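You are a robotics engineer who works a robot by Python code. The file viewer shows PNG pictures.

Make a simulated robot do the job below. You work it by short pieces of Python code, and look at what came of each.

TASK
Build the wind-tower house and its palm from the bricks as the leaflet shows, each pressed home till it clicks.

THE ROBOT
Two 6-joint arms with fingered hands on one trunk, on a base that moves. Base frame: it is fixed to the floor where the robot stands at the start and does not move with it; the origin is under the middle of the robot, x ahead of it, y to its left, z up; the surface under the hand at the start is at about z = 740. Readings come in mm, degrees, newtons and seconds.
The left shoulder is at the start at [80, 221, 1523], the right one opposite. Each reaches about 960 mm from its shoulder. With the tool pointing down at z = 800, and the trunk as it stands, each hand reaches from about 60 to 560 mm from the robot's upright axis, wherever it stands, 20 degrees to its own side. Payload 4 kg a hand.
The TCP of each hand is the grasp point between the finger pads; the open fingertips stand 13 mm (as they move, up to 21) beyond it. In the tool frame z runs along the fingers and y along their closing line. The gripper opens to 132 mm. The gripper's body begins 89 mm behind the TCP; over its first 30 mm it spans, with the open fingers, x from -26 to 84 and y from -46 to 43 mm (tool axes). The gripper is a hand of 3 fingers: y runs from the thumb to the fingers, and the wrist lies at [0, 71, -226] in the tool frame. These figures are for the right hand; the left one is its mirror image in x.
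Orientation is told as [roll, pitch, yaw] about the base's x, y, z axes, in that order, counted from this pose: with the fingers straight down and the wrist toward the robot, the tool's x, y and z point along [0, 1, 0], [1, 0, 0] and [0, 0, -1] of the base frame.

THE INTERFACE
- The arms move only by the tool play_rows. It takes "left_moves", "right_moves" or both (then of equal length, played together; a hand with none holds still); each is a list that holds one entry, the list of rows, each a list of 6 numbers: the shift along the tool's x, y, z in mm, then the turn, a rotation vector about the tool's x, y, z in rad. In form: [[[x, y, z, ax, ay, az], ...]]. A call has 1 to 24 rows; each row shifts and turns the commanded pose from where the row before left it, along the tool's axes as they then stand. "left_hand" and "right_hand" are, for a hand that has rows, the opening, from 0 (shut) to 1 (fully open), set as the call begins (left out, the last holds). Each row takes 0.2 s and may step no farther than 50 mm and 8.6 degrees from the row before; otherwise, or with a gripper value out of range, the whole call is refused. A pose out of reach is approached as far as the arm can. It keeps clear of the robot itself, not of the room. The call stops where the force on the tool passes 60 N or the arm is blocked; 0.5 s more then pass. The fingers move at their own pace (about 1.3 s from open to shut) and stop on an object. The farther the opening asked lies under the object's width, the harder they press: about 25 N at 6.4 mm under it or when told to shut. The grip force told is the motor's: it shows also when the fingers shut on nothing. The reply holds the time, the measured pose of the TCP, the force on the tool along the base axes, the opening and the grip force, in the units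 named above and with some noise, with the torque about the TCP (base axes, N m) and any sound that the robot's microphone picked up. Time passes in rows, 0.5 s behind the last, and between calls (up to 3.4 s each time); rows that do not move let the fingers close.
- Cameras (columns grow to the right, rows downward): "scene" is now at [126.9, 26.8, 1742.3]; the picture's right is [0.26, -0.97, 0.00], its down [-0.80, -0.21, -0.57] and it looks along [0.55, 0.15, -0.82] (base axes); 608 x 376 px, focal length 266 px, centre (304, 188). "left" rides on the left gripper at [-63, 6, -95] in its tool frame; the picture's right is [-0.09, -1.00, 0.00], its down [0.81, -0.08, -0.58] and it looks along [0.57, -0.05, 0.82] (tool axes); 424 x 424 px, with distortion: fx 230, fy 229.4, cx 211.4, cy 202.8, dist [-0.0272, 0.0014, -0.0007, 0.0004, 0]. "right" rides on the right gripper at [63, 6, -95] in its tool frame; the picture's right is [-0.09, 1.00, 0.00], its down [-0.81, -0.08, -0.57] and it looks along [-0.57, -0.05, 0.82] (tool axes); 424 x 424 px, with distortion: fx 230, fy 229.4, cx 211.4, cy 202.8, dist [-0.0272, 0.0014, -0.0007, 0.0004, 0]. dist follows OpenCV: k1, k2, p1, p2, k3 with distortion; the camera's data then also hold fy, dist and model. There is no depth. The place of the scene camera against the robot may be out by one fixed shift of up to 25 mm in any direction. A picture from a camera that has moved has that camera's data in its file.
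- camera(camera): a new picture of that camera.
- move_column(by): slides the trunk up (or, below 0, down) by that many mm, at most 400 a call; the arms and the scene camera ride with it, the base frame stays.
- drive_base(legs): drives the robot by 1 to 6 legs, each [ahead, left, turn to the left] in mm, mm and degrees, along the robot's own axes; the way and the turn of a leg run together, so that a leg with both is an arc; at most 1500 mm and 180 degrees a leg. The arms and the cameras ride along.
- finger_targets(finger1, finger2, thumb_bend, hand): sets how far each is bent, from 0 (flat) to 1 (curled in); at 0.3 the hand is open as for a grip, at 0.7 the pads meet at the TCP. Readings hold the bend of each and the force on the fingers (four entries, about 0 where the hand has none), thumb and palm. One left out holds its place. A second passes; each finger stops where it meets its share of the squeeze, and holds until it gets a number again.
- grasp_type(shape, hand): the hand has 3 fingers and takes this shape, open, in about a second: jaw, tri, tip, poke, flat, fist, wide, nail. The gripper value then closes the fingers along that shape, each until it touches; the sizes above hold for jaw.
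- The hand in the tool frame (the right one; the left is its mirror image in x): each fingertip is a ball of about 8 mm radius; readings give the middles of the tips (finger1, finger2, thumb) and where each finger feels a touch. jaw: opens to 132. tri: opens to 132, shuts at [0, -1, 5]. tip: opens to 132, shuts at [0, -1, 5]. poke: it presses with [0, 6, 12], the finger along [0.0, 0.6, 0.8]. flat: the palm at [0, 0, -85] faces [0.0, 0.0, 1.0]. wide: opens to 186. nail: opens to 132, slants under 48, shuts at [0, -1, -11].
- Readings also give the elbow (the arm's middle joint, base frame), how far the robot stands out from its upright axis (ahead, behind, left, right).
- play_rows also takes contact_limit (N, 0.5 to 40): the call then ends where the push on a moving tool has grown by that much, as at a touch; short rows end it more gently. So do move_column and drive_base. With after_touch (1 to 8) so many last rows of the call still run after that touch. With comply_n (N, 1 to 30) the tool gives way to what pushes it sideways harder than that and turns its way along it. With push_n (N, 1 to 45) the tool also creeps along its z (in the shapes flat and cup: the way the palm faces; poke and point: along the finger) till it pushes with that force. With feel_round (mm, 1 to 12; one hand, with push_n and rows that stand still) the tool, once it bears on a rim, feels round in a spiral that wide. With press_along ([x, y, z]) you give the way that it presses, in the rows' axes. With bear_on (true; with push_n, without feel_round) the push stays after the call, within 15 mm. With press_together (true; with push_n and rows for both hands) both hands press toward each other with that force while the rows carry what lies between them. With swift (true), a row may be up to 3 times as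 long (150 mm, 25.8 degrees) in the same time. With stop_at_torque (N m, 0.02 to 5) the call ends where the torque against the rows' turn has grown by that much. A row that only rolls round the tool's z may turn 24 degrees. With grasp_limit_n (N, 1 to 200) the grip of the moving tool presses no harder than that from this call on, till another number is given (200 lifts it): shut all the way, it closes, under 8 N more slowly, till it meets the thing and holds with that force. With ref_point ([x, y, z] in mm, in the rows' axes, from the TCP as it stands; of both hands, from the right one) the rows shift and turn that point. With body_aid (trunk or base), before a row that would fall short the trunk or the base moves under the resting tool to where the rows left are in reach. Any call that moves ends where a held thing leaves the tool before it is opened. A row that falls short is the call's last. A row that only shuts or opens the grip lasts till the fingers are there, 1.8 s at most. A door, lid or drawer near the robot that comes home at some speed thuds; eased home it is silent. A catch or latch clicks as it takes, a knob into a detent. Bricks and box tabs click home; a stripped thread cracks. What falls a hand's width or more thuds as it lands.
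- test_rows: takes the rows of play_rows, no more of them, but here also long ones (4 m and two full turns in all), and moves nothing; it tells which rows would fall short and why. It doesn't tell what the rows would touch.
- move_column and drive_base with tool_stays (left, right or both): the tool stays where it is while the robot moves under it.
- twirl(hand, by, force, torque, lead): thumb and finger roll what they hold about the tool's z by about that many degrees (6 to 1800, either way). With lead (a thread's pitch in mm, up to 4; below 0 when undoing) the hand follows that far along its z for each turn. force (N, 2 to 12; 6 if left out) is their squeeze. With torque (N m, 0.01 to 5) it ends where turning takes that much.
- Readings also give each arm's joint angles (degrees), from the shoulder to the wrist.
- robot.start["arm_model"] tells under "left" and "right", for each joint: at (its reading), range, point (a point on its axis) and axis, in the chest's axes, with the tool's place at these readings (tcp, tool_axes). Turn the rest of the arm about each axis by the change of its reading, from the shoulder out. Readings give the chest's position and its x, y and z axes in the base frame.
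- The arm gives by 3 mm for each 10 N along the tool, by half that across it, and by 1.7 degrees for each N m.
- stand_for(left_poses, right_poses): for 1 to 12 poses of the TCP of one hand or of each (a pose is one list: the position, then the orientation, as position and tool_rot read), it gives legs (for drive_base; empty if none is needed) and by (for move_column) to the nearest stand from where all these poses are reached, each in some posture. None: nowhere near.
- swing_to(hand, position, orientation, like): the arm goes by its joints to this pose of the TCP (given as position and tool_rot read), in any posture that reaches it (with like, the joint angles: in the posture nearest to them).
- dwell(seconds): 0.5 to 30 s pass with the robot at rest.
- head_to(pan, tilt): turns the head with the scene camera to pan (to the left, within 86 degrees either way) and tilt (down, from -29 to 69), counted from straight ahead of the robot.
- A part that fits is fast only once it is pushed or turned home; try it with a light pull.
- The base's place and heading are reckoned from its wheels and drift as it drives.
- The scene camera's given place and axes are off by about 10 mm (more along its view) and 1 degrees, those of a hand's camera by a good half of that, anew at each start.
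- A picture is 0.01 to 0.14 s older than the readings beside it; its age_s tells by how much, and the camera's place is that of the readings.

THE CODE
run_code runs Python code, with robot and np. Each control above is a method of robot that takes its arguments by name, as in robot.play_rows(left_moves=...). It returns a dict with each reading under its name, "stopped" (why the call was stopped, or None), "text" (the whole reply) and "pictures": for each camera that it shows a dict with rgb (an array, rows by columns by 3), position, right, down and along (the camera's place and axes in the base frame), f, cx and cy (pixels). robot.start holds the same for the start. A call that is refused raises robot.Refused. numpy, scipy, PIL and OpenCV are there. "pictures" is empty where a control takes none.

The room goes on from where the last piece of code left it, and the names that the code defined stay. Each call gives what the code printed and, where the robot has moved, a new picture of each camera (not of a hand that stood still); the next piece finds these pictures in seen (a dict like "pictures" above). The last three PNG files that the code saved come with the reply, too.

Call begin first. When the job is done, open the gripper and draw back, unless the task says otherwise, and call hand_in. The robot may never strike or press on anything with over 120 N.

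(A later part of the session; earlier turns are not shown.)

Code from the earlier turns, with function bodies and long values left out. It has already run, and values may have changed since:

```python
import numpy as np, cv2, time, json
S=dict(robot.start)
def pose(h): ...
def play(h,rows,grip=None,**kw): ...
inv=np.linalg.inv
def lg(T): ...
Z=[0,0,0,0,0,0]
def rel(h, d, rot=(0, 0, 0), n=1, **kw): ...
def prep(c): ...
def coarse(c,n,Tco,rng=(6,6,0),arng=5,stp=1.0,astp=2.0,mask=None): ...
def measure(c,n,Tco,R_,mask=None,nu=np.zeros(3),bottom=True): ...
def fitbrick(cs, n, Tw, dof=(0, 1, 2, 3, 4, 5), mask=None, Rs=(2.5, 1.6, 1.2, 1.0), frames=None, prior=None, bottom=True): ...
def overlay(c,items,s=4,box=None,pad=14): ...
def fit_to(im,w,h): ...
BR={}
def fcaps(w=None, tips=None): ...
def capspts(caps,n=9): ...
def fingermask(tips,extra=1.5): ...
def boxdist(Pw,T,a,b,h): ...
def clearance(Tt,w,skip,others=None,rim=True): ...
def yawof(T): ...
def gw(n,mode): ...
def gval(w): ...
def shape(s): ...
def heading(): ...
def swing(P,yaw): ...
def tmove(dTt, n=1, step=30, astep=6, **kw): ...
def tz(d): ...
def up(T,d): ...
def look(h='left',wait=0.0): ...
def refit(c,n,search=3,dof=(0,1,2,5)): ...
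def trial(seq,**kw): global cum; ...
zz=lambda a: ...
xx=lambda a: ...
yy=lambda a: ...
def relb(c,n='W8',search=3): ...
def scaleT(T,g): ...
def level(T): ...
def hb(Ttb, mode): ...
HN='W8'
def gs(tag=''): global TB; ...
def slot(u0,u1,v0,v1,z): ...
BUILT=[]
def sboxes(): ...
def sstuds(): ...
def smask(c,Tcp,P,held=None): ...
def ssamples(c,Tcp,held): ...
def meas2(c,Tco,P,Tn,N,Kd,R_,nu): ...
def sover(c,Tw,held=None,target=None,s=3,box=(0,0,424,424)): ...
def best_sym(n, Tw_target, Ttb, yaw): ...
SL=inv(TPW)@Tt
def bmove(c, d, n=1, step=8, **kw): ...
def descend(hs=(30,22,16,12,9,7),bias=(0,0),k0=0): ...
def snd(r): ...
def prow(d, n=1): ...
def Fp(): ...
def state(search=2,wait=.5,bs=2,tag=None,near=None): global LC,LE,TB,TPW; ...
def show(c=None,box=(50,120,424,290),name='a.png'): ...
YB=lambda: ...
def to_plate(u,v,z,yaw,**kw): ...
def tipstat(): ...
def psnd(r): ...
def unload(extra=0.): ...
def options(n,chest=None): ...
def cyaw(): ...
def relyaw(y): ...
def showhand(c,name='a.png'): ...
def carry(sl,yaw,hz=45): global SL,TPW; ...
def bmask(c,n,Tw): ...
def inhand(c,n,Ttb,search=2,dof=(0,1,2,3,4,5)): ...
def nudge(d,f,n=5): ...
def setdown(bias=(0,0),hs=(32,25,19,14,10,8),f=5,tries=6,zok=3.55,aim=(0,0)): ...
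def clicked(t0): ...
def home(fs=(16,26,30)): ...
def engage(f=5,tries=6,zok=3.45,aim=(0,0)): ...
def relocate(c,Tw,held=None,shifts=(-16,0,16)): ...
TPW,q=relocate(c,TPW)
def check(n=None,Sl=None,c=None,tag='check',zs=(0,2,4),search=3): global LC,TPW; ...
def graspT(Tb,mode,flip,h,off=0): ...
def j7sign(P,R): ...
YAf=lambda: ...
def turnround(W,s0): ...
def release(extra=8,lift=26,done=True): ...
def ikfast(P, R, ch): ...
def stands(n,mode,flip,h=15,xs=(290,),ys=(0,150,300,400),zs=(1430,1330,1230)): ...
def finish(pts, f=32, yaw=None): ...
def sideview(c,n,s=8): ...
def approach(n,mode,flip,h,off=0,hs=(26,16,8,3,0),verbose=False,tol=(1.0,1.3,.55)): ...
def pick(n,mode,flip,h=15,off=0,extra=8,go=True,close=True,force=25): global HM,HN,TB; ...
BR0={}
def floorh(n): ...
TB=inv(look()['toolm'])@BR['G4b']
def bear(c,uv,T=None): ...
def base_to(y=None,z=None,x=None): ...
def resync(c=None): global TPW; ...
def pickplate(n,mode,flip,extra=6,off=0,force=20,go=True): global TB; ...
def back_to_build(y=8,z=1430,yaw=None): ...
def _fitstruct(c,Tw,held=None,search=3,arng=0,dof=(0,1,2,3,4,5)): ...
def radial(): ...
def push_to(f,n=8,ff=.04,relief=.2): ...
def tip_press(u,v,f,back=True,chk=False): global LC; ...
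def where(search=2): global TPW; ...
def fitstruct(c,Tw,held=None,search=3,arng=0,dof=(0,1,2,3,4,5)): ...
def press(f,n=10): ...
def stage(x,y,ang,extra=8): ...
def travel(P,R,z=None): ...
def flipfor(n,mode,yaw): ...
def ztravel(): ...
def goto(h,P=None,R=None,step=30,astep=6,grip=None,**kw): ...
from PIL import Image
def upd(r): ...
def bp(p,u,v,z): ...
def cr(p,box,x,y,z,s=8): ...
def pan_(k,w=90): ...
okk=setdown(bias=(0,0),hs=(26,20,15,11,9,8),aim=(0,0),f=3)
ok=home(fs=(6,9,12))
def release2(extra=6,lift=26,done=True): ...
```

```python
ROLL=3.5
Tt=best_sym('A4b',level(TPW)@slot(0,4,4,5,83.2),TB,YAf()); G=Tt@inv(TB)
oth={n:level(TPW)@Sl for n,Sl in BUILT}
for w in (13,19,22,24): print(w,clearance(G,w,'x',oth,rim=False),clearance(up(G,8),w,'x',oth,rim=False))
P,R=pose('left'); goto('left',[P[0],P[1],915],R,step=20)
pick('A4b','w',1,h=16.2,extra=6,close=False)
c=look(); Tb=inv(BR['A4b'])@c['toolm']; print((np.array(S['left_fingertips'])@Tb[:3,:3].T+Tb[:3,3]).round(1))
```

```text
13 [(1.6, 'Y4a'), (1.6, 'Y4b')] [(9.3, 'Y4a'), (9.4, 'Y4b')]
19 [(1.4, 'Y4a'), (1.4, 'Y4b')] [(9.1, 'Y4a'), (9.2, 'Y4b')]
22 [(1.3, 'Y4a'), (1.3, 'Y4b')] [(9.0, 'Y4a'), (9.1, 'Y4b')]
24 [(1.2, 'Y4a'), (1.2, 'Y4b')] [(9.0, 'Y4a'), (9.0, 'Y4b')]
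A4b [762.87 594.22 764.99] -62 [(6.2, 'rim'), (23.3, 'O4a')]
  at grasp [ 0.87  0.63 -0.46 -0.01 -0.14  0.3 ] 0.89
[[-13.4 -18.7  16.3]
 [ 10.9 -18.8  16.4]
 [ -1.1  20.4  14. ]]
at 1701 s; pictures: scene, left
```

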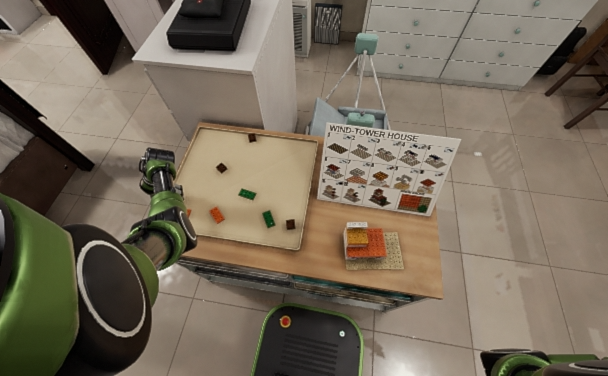

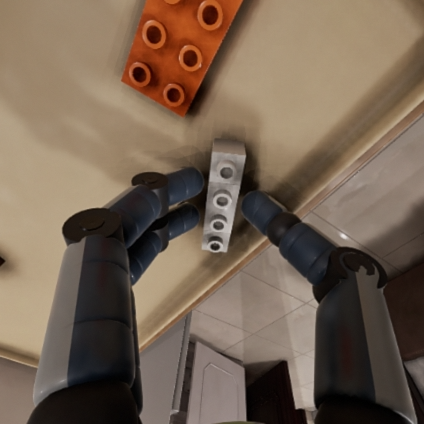

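```python
play('left',[Z]*10,grip=gval(0),grasp_limit_n=7); c=gs('  shut')
play('left',[Z]*6,grip=0,grasp_limit_n=20); c=gs('  firm')
tmove(tz(-24),step=8); c=gs('  lifted'); BR0['A4b']=BR.pop('A4b')
print(clearance(G,22,'x',{'A4a':oth['A4a']},rim=False))
```

```text
shut [ 1.87 -0.28 20.29  3.62  1.04  0.29] 0.88 w 12.7 gf 6.9 ff [3.1, 3.1, 0.0, 0.0, 6.3, 0.1] [ 13.6   5.1  13.8   4.5 -14.9   3.9] touch [[-11.5, 8.3, 4.6], [11.5, 8.2, 5.2], [0.1, -6.6, 3.8]] F [0.5, 0.1, 0.2]
  firm [ 2.03 -0.33 19.79  5.2   1.17  0.33] 0.89 w 12.9 gf 20.6 ff [9.2, 9.1, 0.0, 0.0, 18.3, 0.0] [ 13.6   5.1  13.8   4.5 -12.9   2.7] touch [[-11.7, 9.6, 4.3], [11.5, 9.2, 3.6], [-0.4, -7.9, 3.4]] F [0.6, 0.1, -0.6]
  lifted [ 1.55 -0.23 19.3   5.05  0.88  0.25] 0.87 w 12.9 gf 19.6 ff [9.1, 9.0, 0.0, 0.0, 18.3, 0.0] [ 13.6   5.1  13.8   4.5 -12.9   2.7] touch [[-11.9, 8.8, 4.6], [12.3, 9.2, 4.2], [0.3, -7.1, 3.8]] F [0.4, -0.2, 0.6]
[(5.6, 'A4a')]
at 1706 s; pictures: scene, left
```

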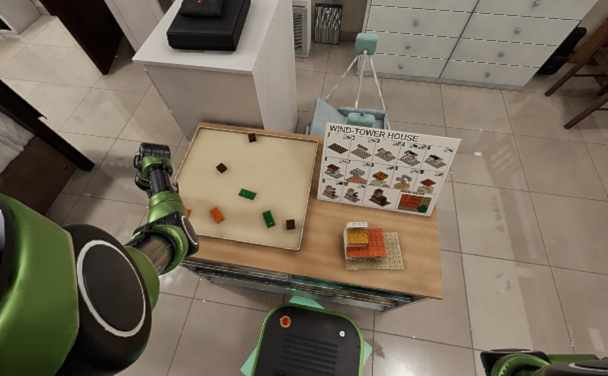

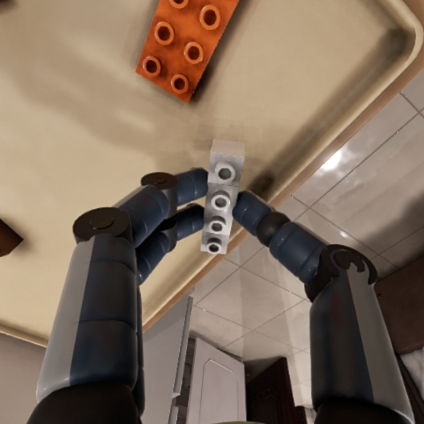

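```python
c=carry(slot(0,4,4,5,83.2),YAf(),hz=40)
Image.fromarray(sover(c,TPW,(HN,TB),(HN,SL),box=(50,50,374,320))).save('a.png')
okk=setdown(bias=(0,0),hs=(28,21,15,11,9,8),aim=(0.2,0),f=3); print(okk); show(box=(100,60,360,260),name='b.png')
```

```text
left P [692.7, -90.1, 887.2] rot [-0.9, -5.3, -169.6] F [0.2, 0.0, -0.2] w 12.2 gf 19.8 q [-49, 6, 0, 98, -30, -87, -123] stop None
  over [ 1.96 -0.64 19.55  1.81  1.4   0.39] 0.86 w 12.2 gf 19.8 ff [9.3, 9.1, 0.0, 0.1, 18.3, 0.0] [ 13.9   5.   13.8   3.5 -13.5   3.8] touch [[-10.6, 7.2, 3.6], [12.1, 7.6, 4.4], [0.3, -8.3, 4.0]] F [0.2, 0.0, -0.2]
  plate [615.46 -74.97 745.73  -0.04   0.02 -80.06] {'studs': 16, 'mad': 0.18, 'inl': 0.82} moved [ 0.9 -0.8 -0.3 -0.1 -0.   0.1]
  None err [-2.19  0.61 38.98 -3.41 -0.69  0.14] hand [ 1.92 -0.64 19.51  1.8   1.34  0.4 ] 0.85 16 0.83 Fp [-0.3 -0.3  0.2]
  28 err [-0.11  0.32 27.9   0.63  0.7  -0.69] hand [ 1.89 -0.75 19.69  2.06  0.74  0.86] 0.87 18 0.81 Fp [-0.1 -0.1  0.1]
  21 err [-0.73 -0.55 20.04 -0.25  0.27 -0.26] hand [ 1.95 -0.63 19.77  1.72  0.72  0.89] 0.87 15 0.81 Fp [-0.1 -0.1 -0. ]
  15 err [ 0.48 -0.93 15.1  -0.22  0.25 -0.28] hand [ 1.91 -0.63 19.71  1.72  0.72  0.92] 0.88 16 0.78 Fp [-0.2 -0.   0.1]
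  11 err [-0.44 -0.46 10.53 -0.33  0.26 -0.3 ] hand [ 1.89 -0.59 19.68  1.64  0.73  0.95] 0.87 16 0.78 Fp [0.1 0.  0.1]
  9 err [-0.45 -0.53  8.82  0.2   0.29  0.19] hand [ 1.89 -0.63 19.68  1.72  0.72  0.93] 0.86 17 0.77 Fp [ 0.3 -0.1  0.3]
  end 8 err [-0.19 -0.8   8.09  0.1  -0.1   0.19] hand [ 1.87 -0.62 19.67  1.73  0.73  0.94] 0.87 16 0.75 Fp [ 0.3  0.1 -0.2]
  low err [-0.17 -1.19  5.26 -0.07 -0.11 -0.38] hand [ 1.97 -0.59 19.77  1.64  0.77  0.97] 0.88 18 0.78 Fp [-0.   0.4 -0.2]
  touch err [ 0.86  0.07  2.02  1.19 -0.43  0.03] hand [ 1.98 -0.8  19.35  2.82  1.07  0.54] 0.88 18 0.78 Fp [-0.2  1.3  2.5]
True
at 1726 s; pictures: scene, left, a.png, b.png
```

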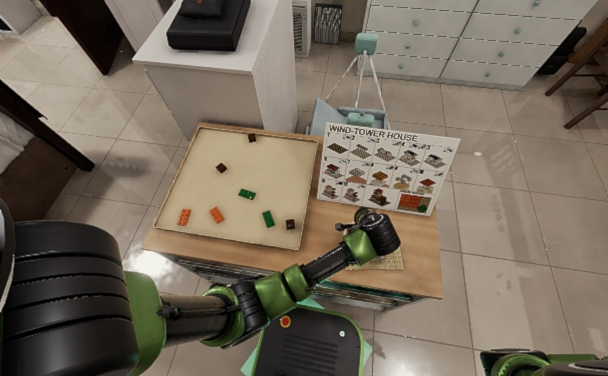

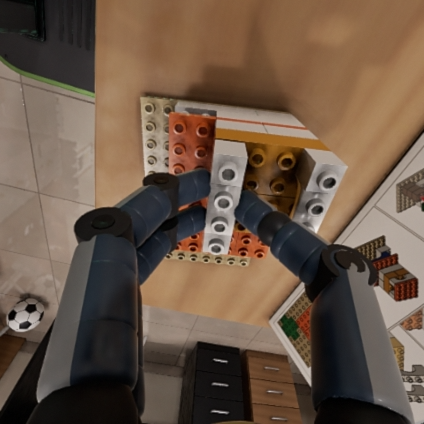

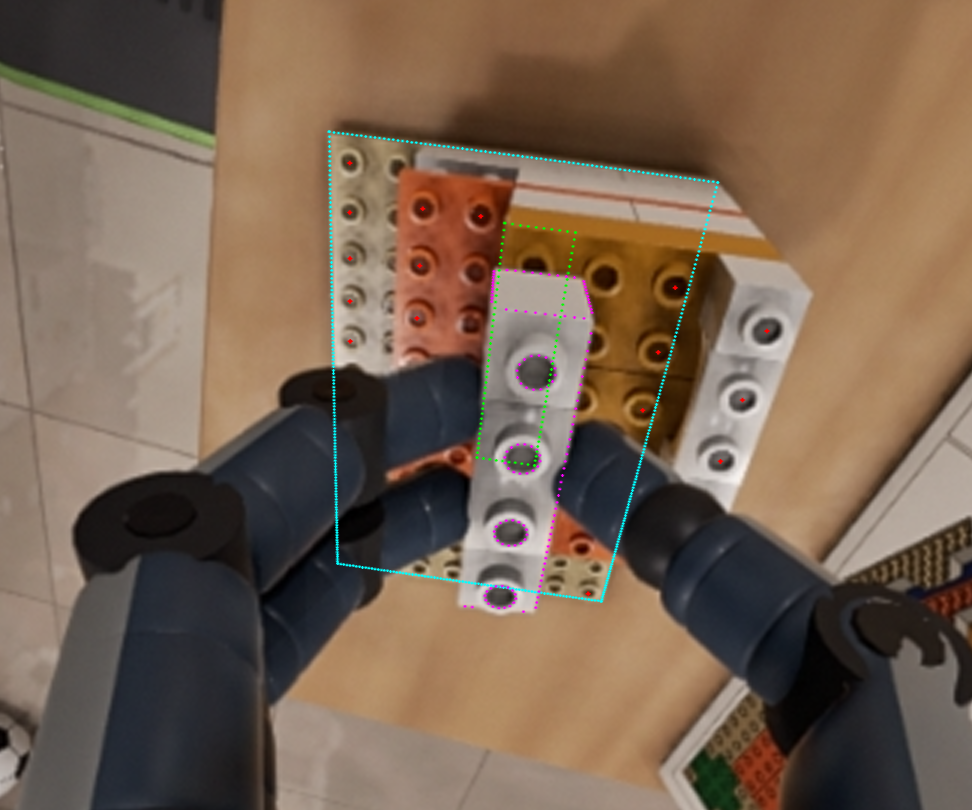

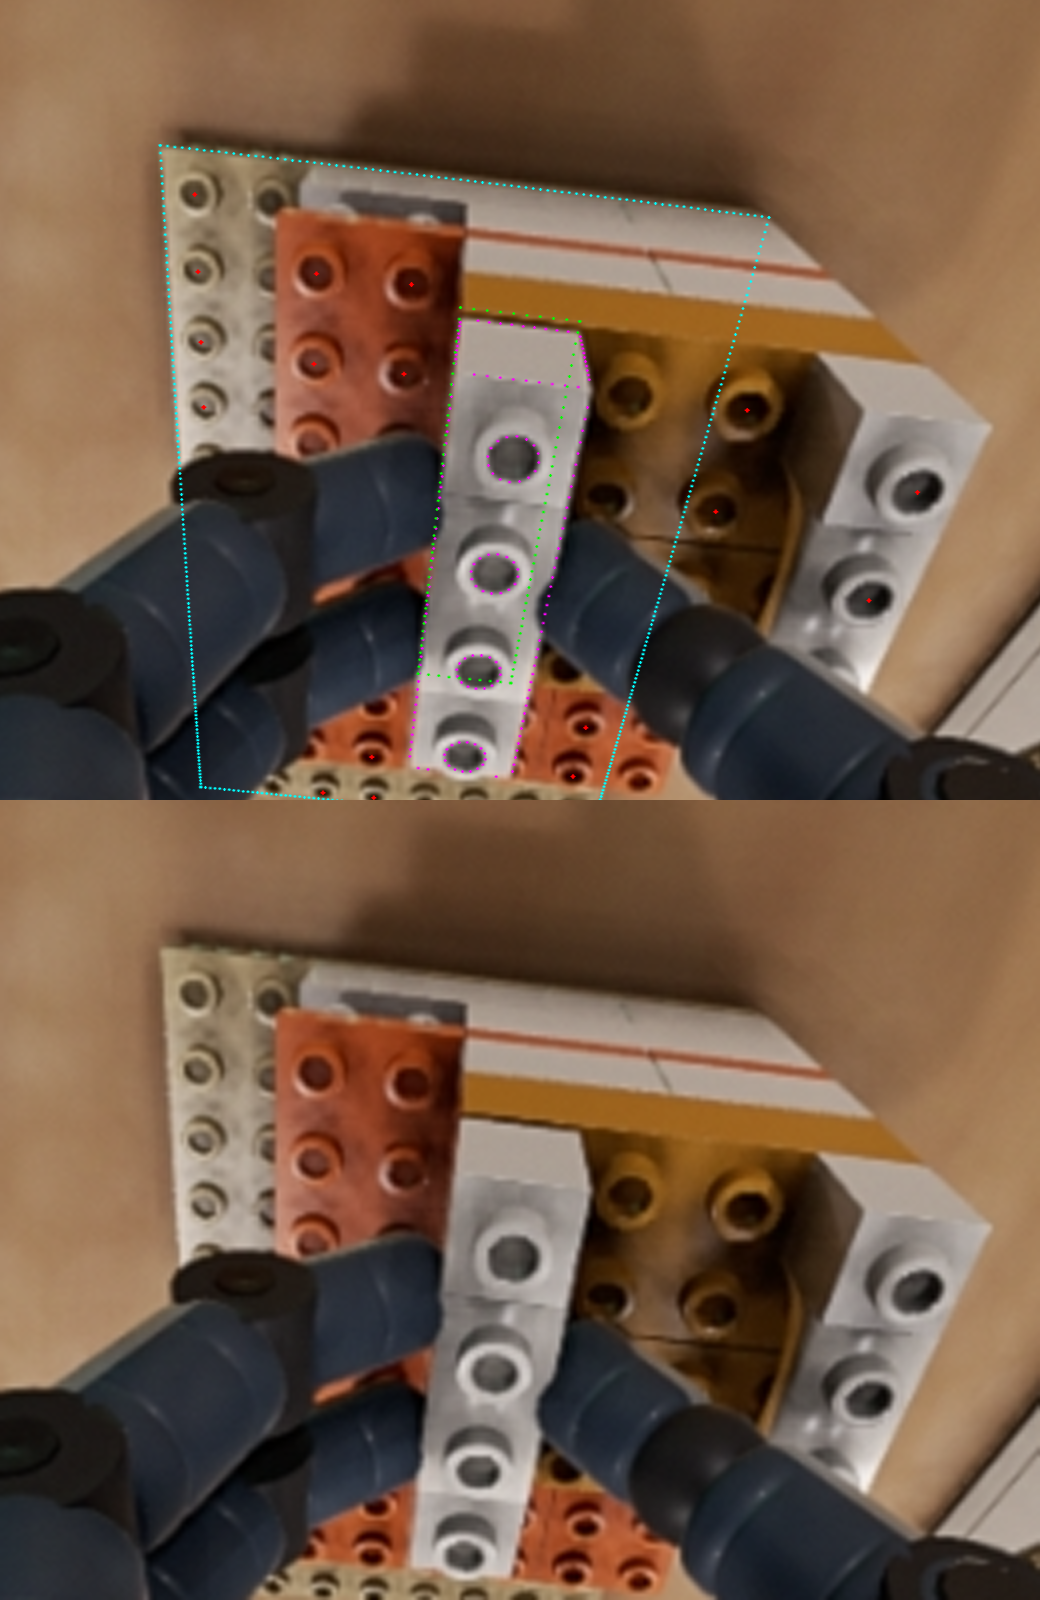

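```python
ok=home(fs=(6,9,12)); print(ok)
if ok: c=release2(extra=4)
show(box=(100,60,360,260))
```

```text
6N err [ 1.03  0.08 -0.02  1.3  -1.02  0.01] hand [ 2.2  -0.67 19.21  2.83  1.66  0.58] 0.88 18 0.76 Fp [-0.7  0.9  6.6]
  9N err [ 0.88  0.02 -0.07  1.41 -0.83 -0.03] hand [ 2.13 -0.49 19.07  2.83  1.35  0.56] 0.89 18 0.75 Fp [0.4 0.3 8.5]
  12N err [ 0.75 -0.01 -0.14  1.37 -0.81 -0.01] hand [ 1.97 -0.26 18.86  2.72  1.33  0.54] 0.86 18 0.75 Fp [ 0.4  0.1 10.9]
False
at 1734 s; pictures: scene, a.png
```

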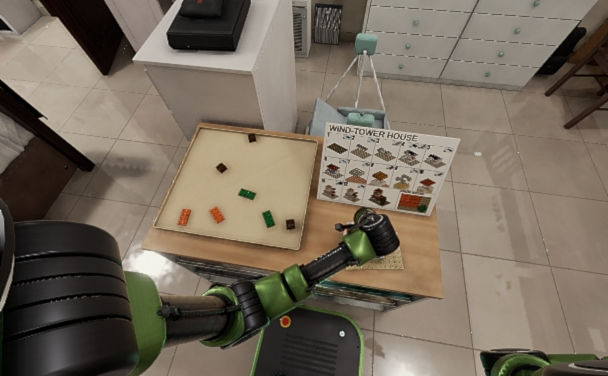

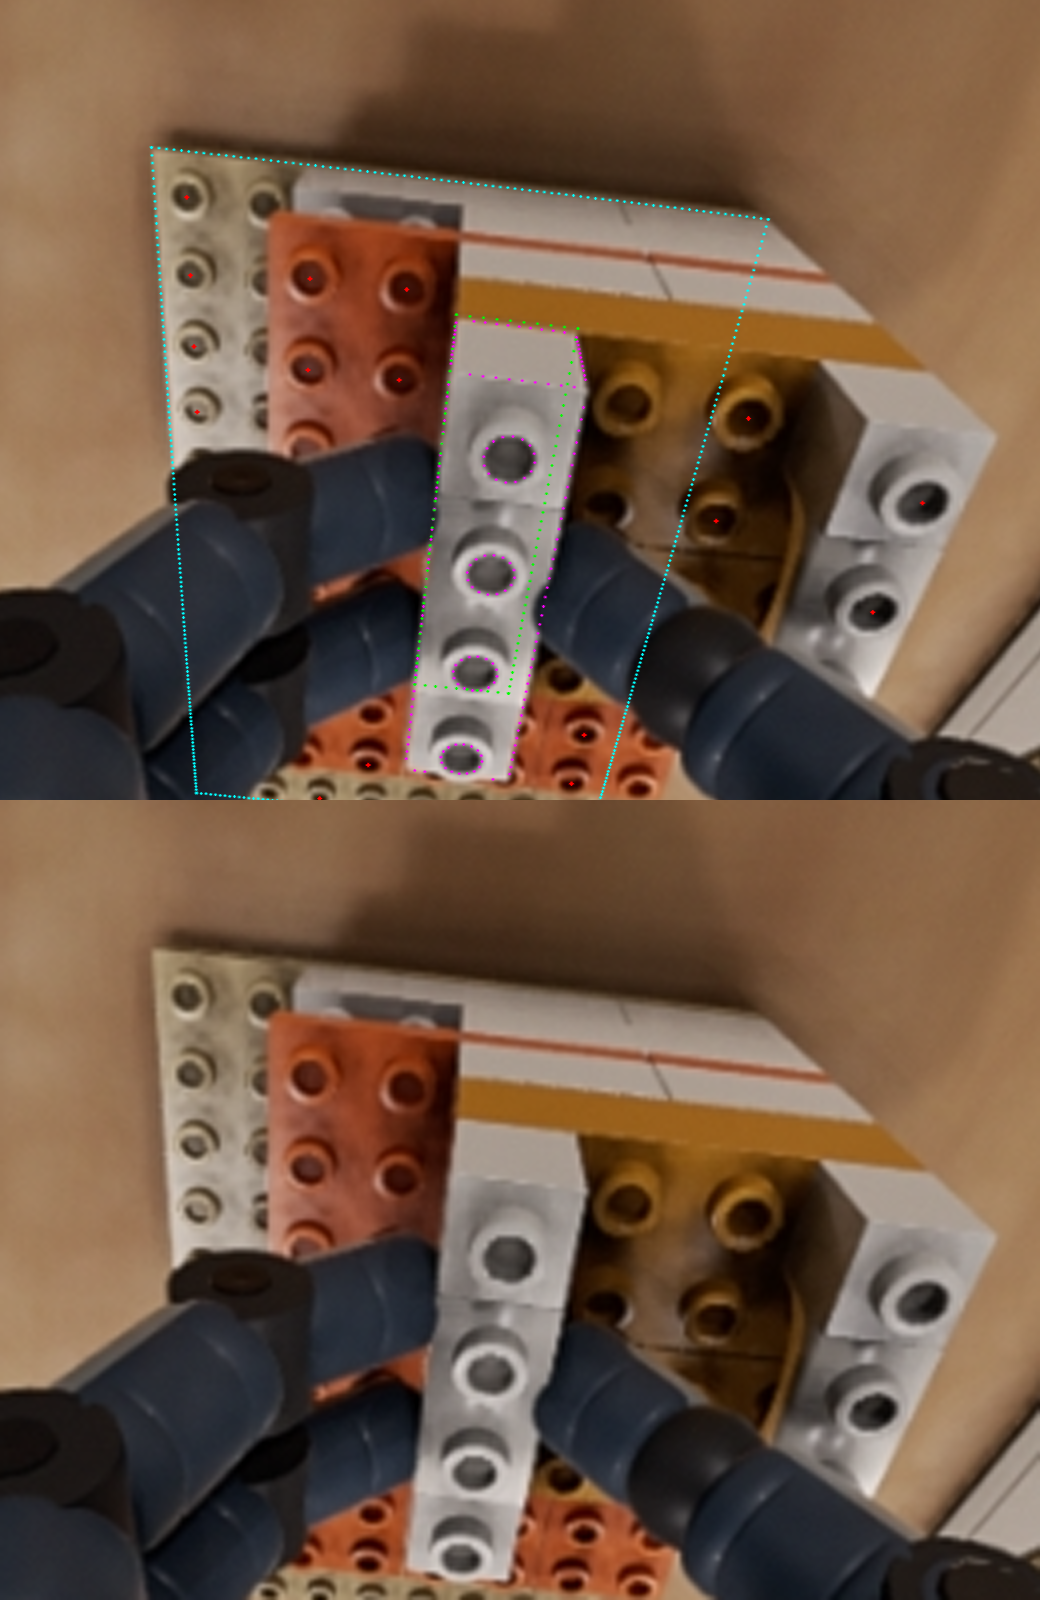

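```python
t0=S['time_s']
play('left',prow([.4,.7,0,-1.8,1.2,0],5)+[Z]*5,push_n=11); e,c=state(tag='  rolled',near=(1.5,0)); print(clicked(t0),S['left_finger forces'],S['left_ft_torque'])
```

```text
  rolled err [ 0.79 -0.04 -0.16 -0.02 -0.87  0.04] hand [ 2.22 -0.43 19.14  3.18  2.83  0.43] 0.9 19 0.75 Fp [-0.4  0.  11.2]
False [11.2, 10.2, 0.0, 0.0, 32.4, 0.1] [0.0, -0.18, -0.04]
at 1737 s; pictures: scene
```

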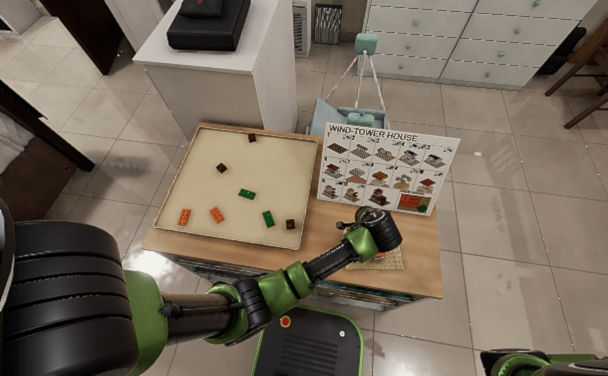

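```python
c=release2(extra=4,done=False)
ok=finish([(36,79),(40,79),(28,79)],f=13); print(ok)
play('left',[Z]*6,grip=gval(30)); e,c=check(zs=(0,1)); show(box=(100,60,360,260))
if ok: BUILT.append((HN,SL.copy()))
```

```text
open 17.4 [0.2, 0.3, 0.0, 0.0, 1.9, 0.0] [-0.7 -0.5  2. ]
check A4b [ 0.6   0.13 -0.05  2.51 -0.42  0.03] 0.93 247 22 0.8
  plate moved [ 0.5  0.3  0.1 -0.  -0.  -0.1]
  >> 1751.0 heard: click
press 36 79 [[0.4, -0.2, 6.0], [0.3, 0.6, 12.1], [-0.2, 2.0, 12.8]] [0.0, 0.0] 0.0 tcp [ 36.4  79.9 116.6]
True
check A4b [ 0.64 -0.03 -0.7  -0.05 -0.63 -0.04] 0.95 245 26 0.82
at 1761 s; pictures: scene, left, a.png
```

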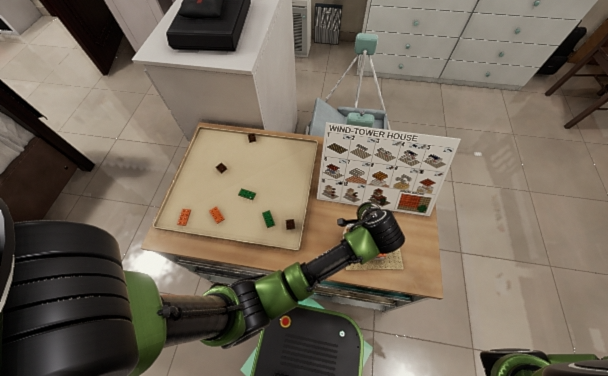

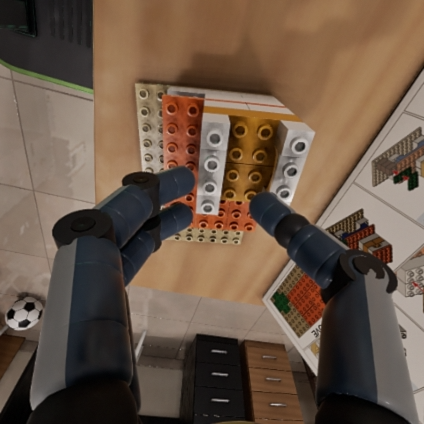

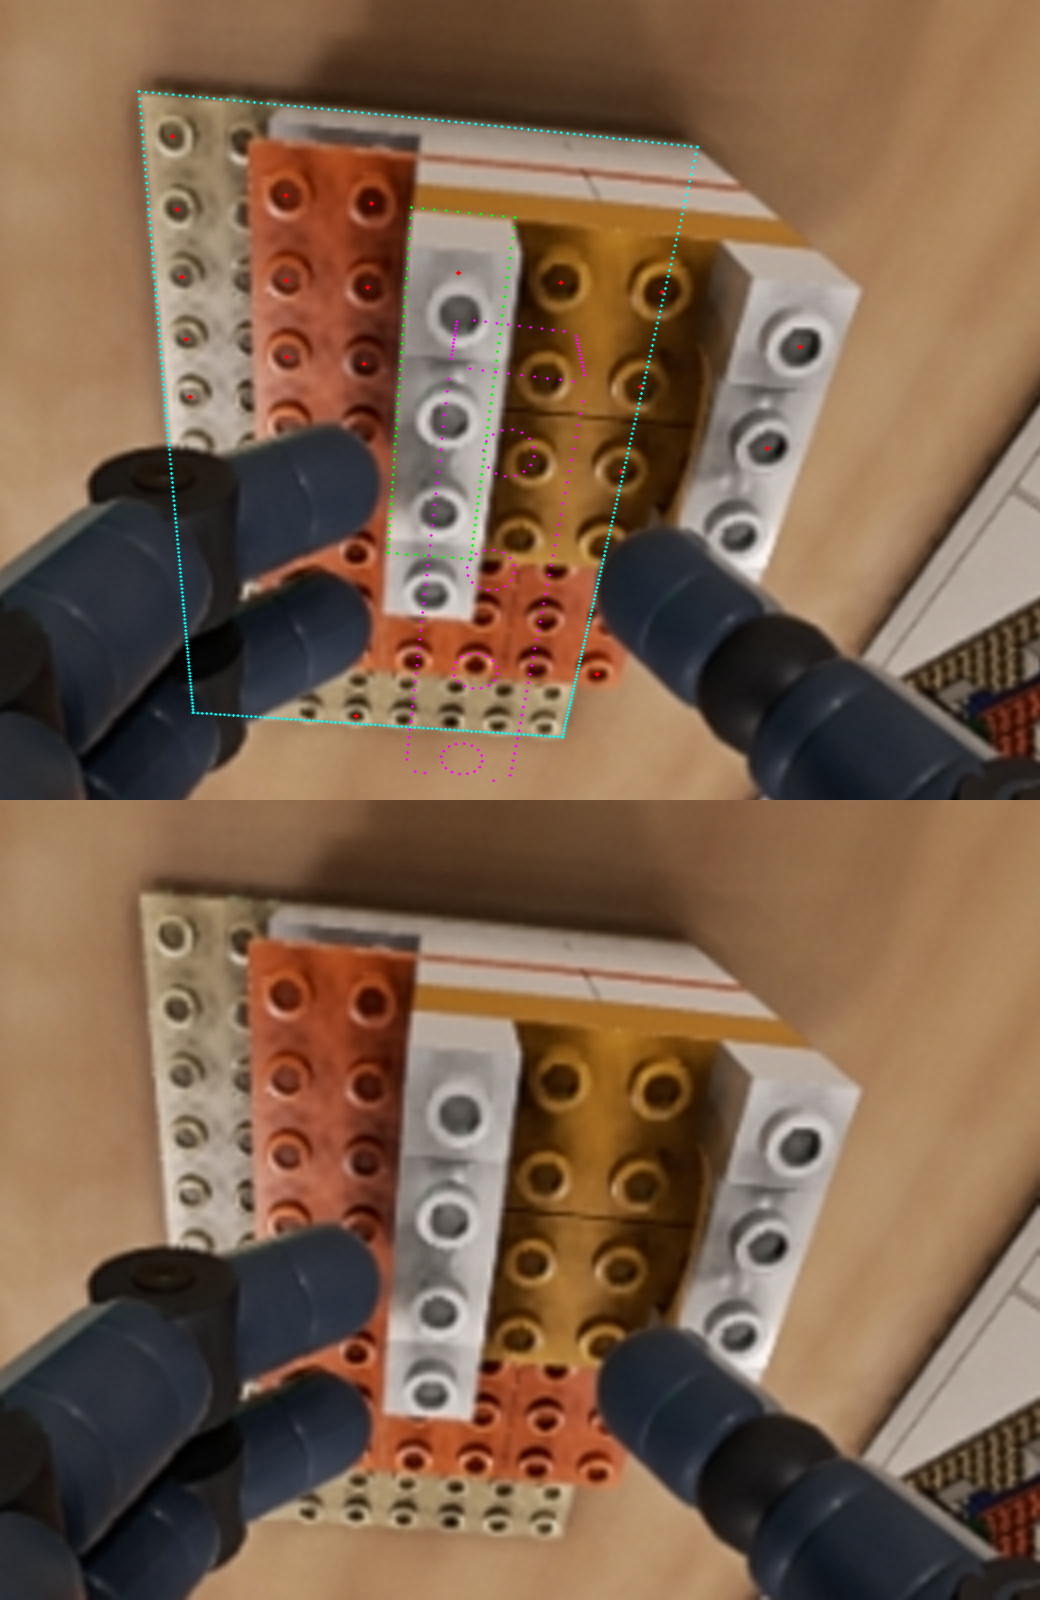

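```python
P,R=pose('left'); goto('left',[P[0],P[1],915],R,step=20)
ROLL=1.5
stands('O4b','e',1,xs=(290,),ys=(0,),zs=(1440,1400)); stands('O4a','e',1,xs=(290,),ys=(0,100,200),zs=(1440,1400));stands('O4a','w',1,xs=(290,),ys=(0,),zs=(1440,1400))
c=pickplate('O4b','e',1,extra=6); showhand(c)
```

```text
O4b e 1 -134 (34.0, 'rim') [(15, 290, 0, 1440, -152), (13, 290, 0, 1400, -154)]
O4a e 1 -176 (2.3, 'rim') [(40, 290, 0, 1440, 124), (36, 290, 0, 1400, 128), (29, 290, 100, 1440, 136), (26, 290, 100, 1400, 140)]
O4a w 1 -86 (34.7, 'rim') [(38, 290, 0, 1440, -112), (33, 290, 0, 1400, -116)]
O4b [733.7 418.  761.8] -134 [(33.0, 'rim'), (67.9, 'O4a')]
  at grasp [-0.31  1.    0.22 -0.09 -0.41  0.09] 0.87
  floor (array([-0.44,  0.59, 16.21,  1.29, -0.04,  0.14]), 0.88) [-0.5, -0.05, 3.26] [0.14, -0.11, -0.01]
  shut [ 0.06 -1.67 20.08  1.94  0.56 -0.52] 0.91 w 46.1 gf 4.6 ff [2.1, 2.1, 0.0, 0.0, 4.8, 0.0] [ 31.4   5.4  30.6   4.8 -31.2   3.9] touch [[-10.7, 26.9, 10.0], [9.6, 27.5, 9.9], [1.8, -31.5, 12.0]] F [-0.2, -1.1, 4.0]
  firm [-0.1  -0.76 22.2   4.83  0.83  0.24] 0.9 w 42.9 gf 20.0 ff [8.5, 8.2, 0.1, 0.0, 16.2, 0.0] [ 28.7   4.9  28.9   5.3 -29.6   2.5] touch [[-9.5, 27.7, 14.5], [8.2, 28.2, 14.0], [5.0, -31.4, 13.4]] F [0.8, 0.4, 1.4]
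  lifted [-0.3  -0.62 21.96  5.24  0.65  0.18] 0.84 w 42.8 gf 20.0 ff [8.5, 7.9, 0.0, 0.0, 15.4, 0.0] [ 28.7   4.9  28.9   5.3 -29.3   3.6] touch [[-9.2, 28.6, 13.9], [7.9, 29.3, 13.8], [5.9, -32.0, 13.1]] F [0.2, -0.3, 0.2]
at 1785 s; pictures: scene, left, a.png
```

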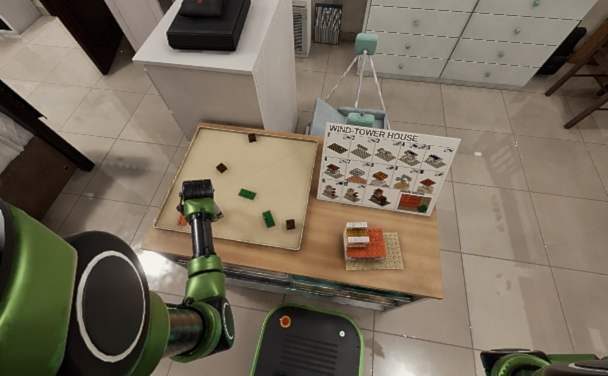

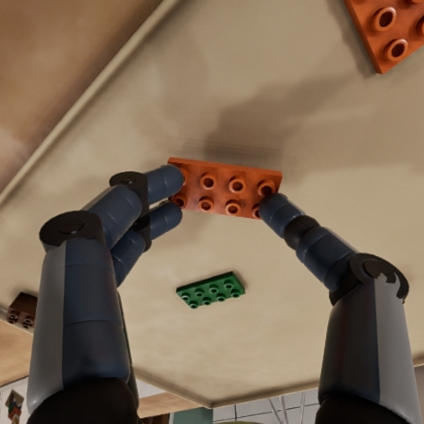

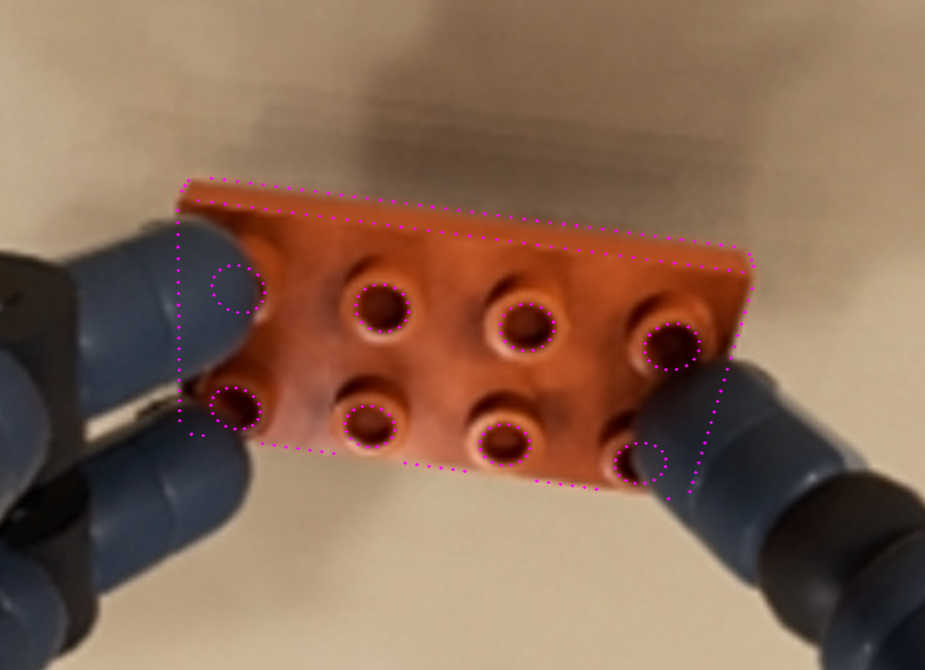

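```python
c=carry(slot(0,2,4,8,102.4),YAf(),hz=34)
Image.fromarray(sover(c,TPW,(HN,TB),(HN,SL),box=(50,50,374,320))).save('a.png')
```

```text
left P [714.4, -73.1, 905.1] rot [-0.6, -5.5, -170.2] F [0.0, -0.3, 0.5] w 42.5 gf 20.0 q [-45, 7, 0, 100, -28, -87, -128] stop None
  over [-0.12 -0.72 22.16  5.18  0.68  0.23] 0.84 w 42.5 gf 20.0 ff [7.9, 7.8, 0.0, 0.0, 15.3, 0.0] [ 28.7   4.9  28.9   5.3 -29.3   3.6] touch [[-8.8, 27.7, 13.8], [7.7, 28.6, 13.2], [3.2, -31.9, 13.5]] F [0.0, -0.3, 0.5]
  plate [614.68 -74.05 745.9    0.02   0.1  -79.83] {'studs': 17, 'mad': 0.27, 'inl': 0.75} moved [-0.8 -0.7 -0.   0.   0.   0.1]
at 1792 s; pictures: scene, left, a.png
```

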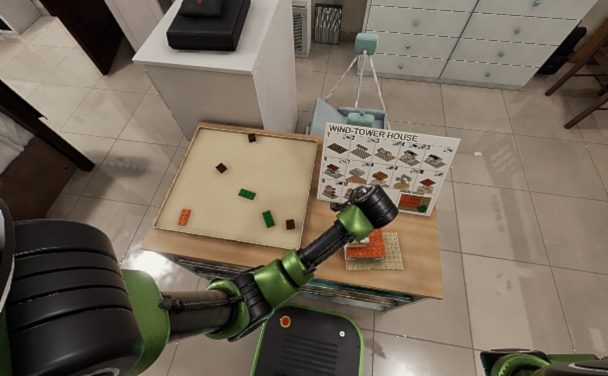

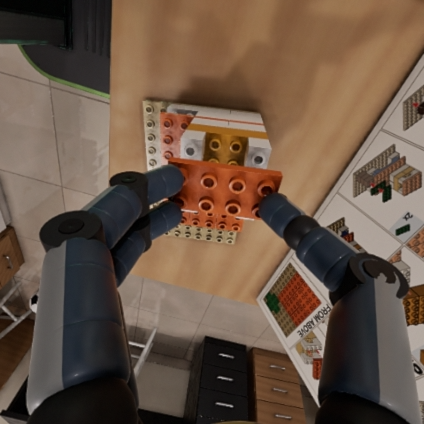

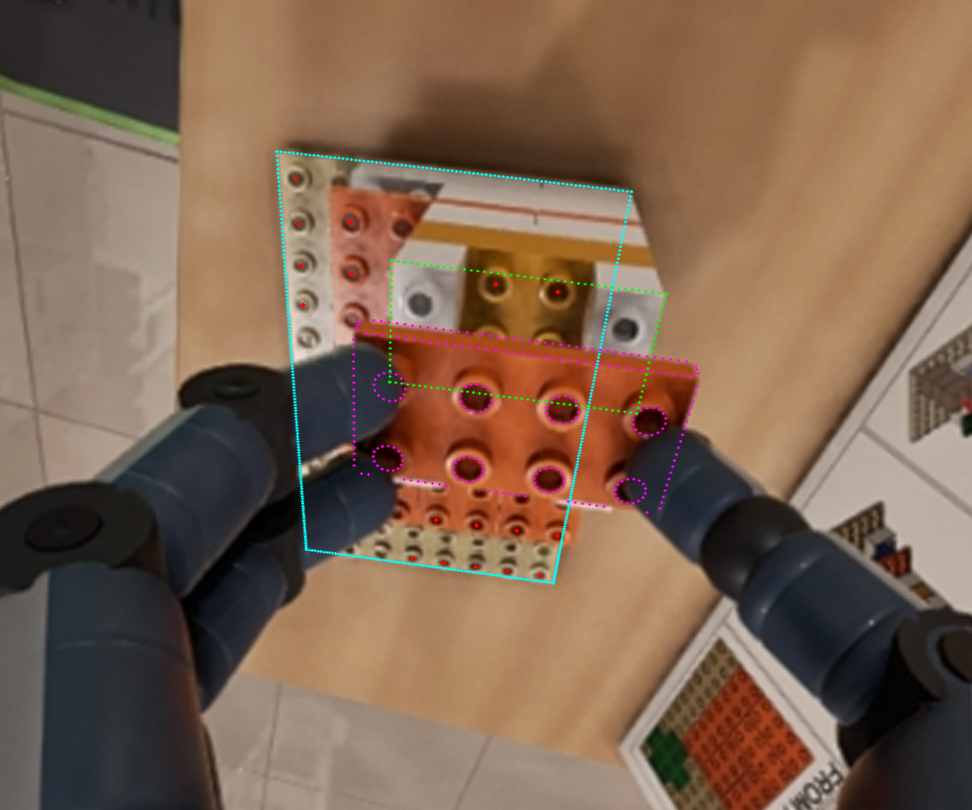

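```python
okk=setdown(bias=(0,0),hs=(26,20,15,11,9,8),aim=(0,0),f=3.5,zok=3.9); print(okk); show(box=(100,60,340,260))
```

```text
None err [ 0.53  1.57 34.36 -0.31 -0.23 -0.57] hand [-0.08 -0.72 22.2   5.13  0.72  0.22] 0.84 17 0.75 Fp [ 0.3  0.3 -0.1]
  26 err [ 0.26  0.31 25.3   0.07 -0.02 -0.23] hand [-0.02 -0.72 22.22  5.13  1.01  0.37] 0.84 18 0.73 Fp [-0.1 -0.1 -0.1]
  20 err [ 0.5   0.34 20.94  0.01 -0.04  0.32] hand [ 0.03 -0.73 22.27  5.14  1.08  0.34] 0.86 18 0.72 Fp [-0.3 -0.1 -0.1]
  15 err [-0.74  0.13 15.05 -0.1   0.34  0.23] hand [-0.17 -0.69 22.07  5.07  0.68  0.39] 0.85 19 0.77 Fp [-0.2  0.2  0.3]
  11 err [-0.22  0.63 10.38 -0.12  0.02  0.24] hand [-0.04 -0.7  22.19  5.03  0.98  0.38] 0.87 19 0.79 Fp [-0.1 -0.1 -0.3]
  9 err [ 0.12  0.32  8.79 -0.23 -0.34 -0.3 ] hand [-0.05 -0.68 22.18  4.98  0.97  0.43] 0.86 19 0.78 Fp [ 0.  -0.2 -0.5]
  end 8 err [ 0.04 -0.05  8.14 -0.22 -0.18 -0.28] hand [-0.11 -0.67 22.12  4.95  0.81  0.38] 0.86 19 0.78 Fp [ 0.2 -0.2 -0.1]
  low err [-0.23 -0.24  6.66  0.26  0.21  0.29] hand [-0.01 -0.69 22.23  4.98  0.97  0.35] 0.87 19 0.79 Fp [-0.1 -0.1  0.1]
  touch err [-0.16 -0.84  4.06  0.43 -0.18  0.23] hand [ 0.11 -0.5  22.3   4.97  1.31  0.47] 0.87 18 0.77 Fp [-0.3  0.5  2.1]
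  nudge err [ 0.4   0.03  3.11  0.42 -0.14  0.14] hand [ 0.13 -0.35 22.34  5.12  1.34  0.45] 0.87 18 0.78 Fp [ 0.1 -0.3  2.9]
True
at 1805 s; pictures: scene, left, a.png
```

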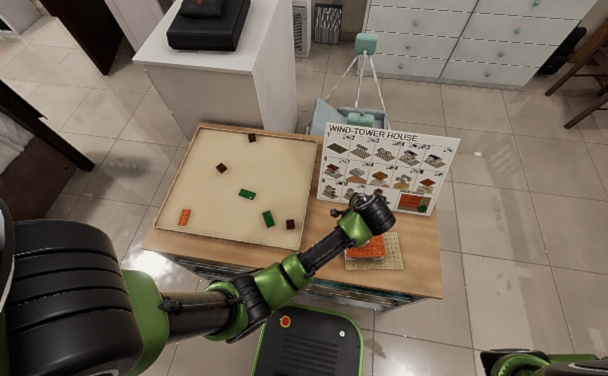

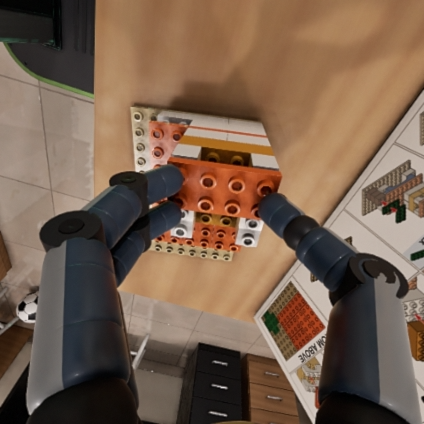

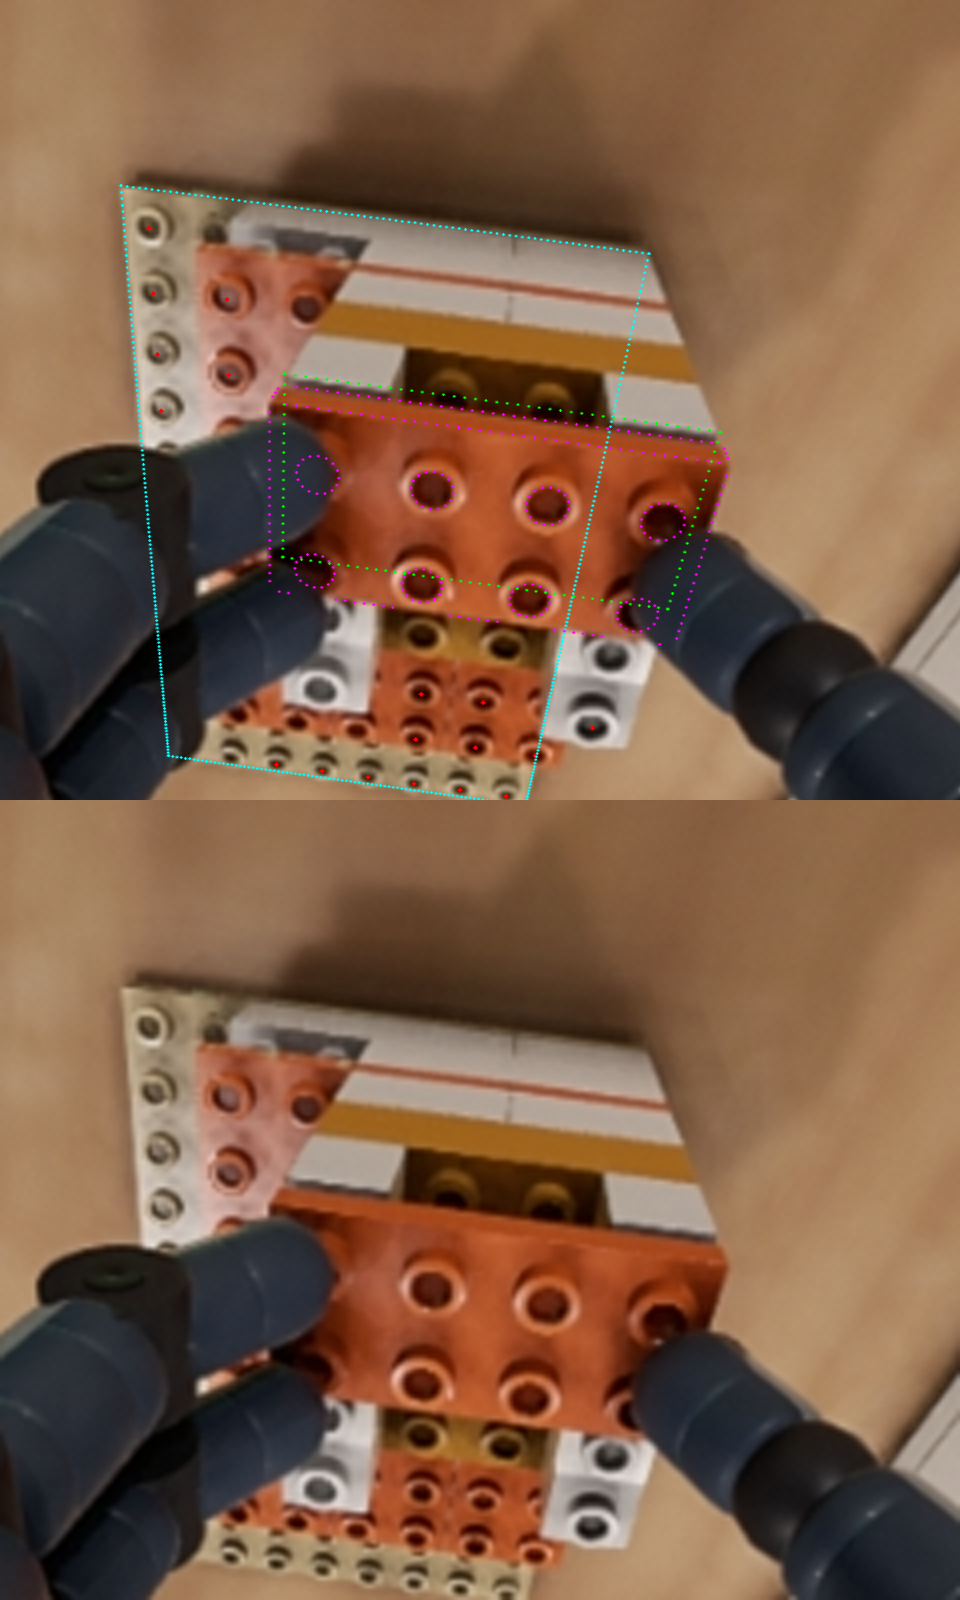

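```python
ok=home(fs=(9,14,18)); print(ok)
c=release2(extra=4,done=ok); show(box=(100,60,340,260))
```

```text
9N err [0.48 0.09 2.36 0.49 0.13 0.12] hand [ 0.08 -0.36 22.24  5.13  1.04  0.46] 0.87 18 0.77 Fp [-1.  -0.3  8.1]
  >> 1810.0 heard: click
  14N err [ 0.48  0.06 -0.4   0.49 -0.66  0.03] hand [ 0.11 -0.39 22.08  5.12  1.56  0.4 ] 0.86 17 0.79 Fp [-1.9  1.1 14.8]
True
  open 67.7 [0.0, 0.0, 0.1, 0.0, 0.0, 0.0] [-0.3  0.   0.5]
check O4b [ 0.43 -0.16 -0.33 -0.26 -0.76 -0.09] 0.86 414 28 0.79
  plate moved [-2.6 -0.4  0.6  0.   0.  -0.9]
at 1817 s; pictures: scene, left, a.png
```

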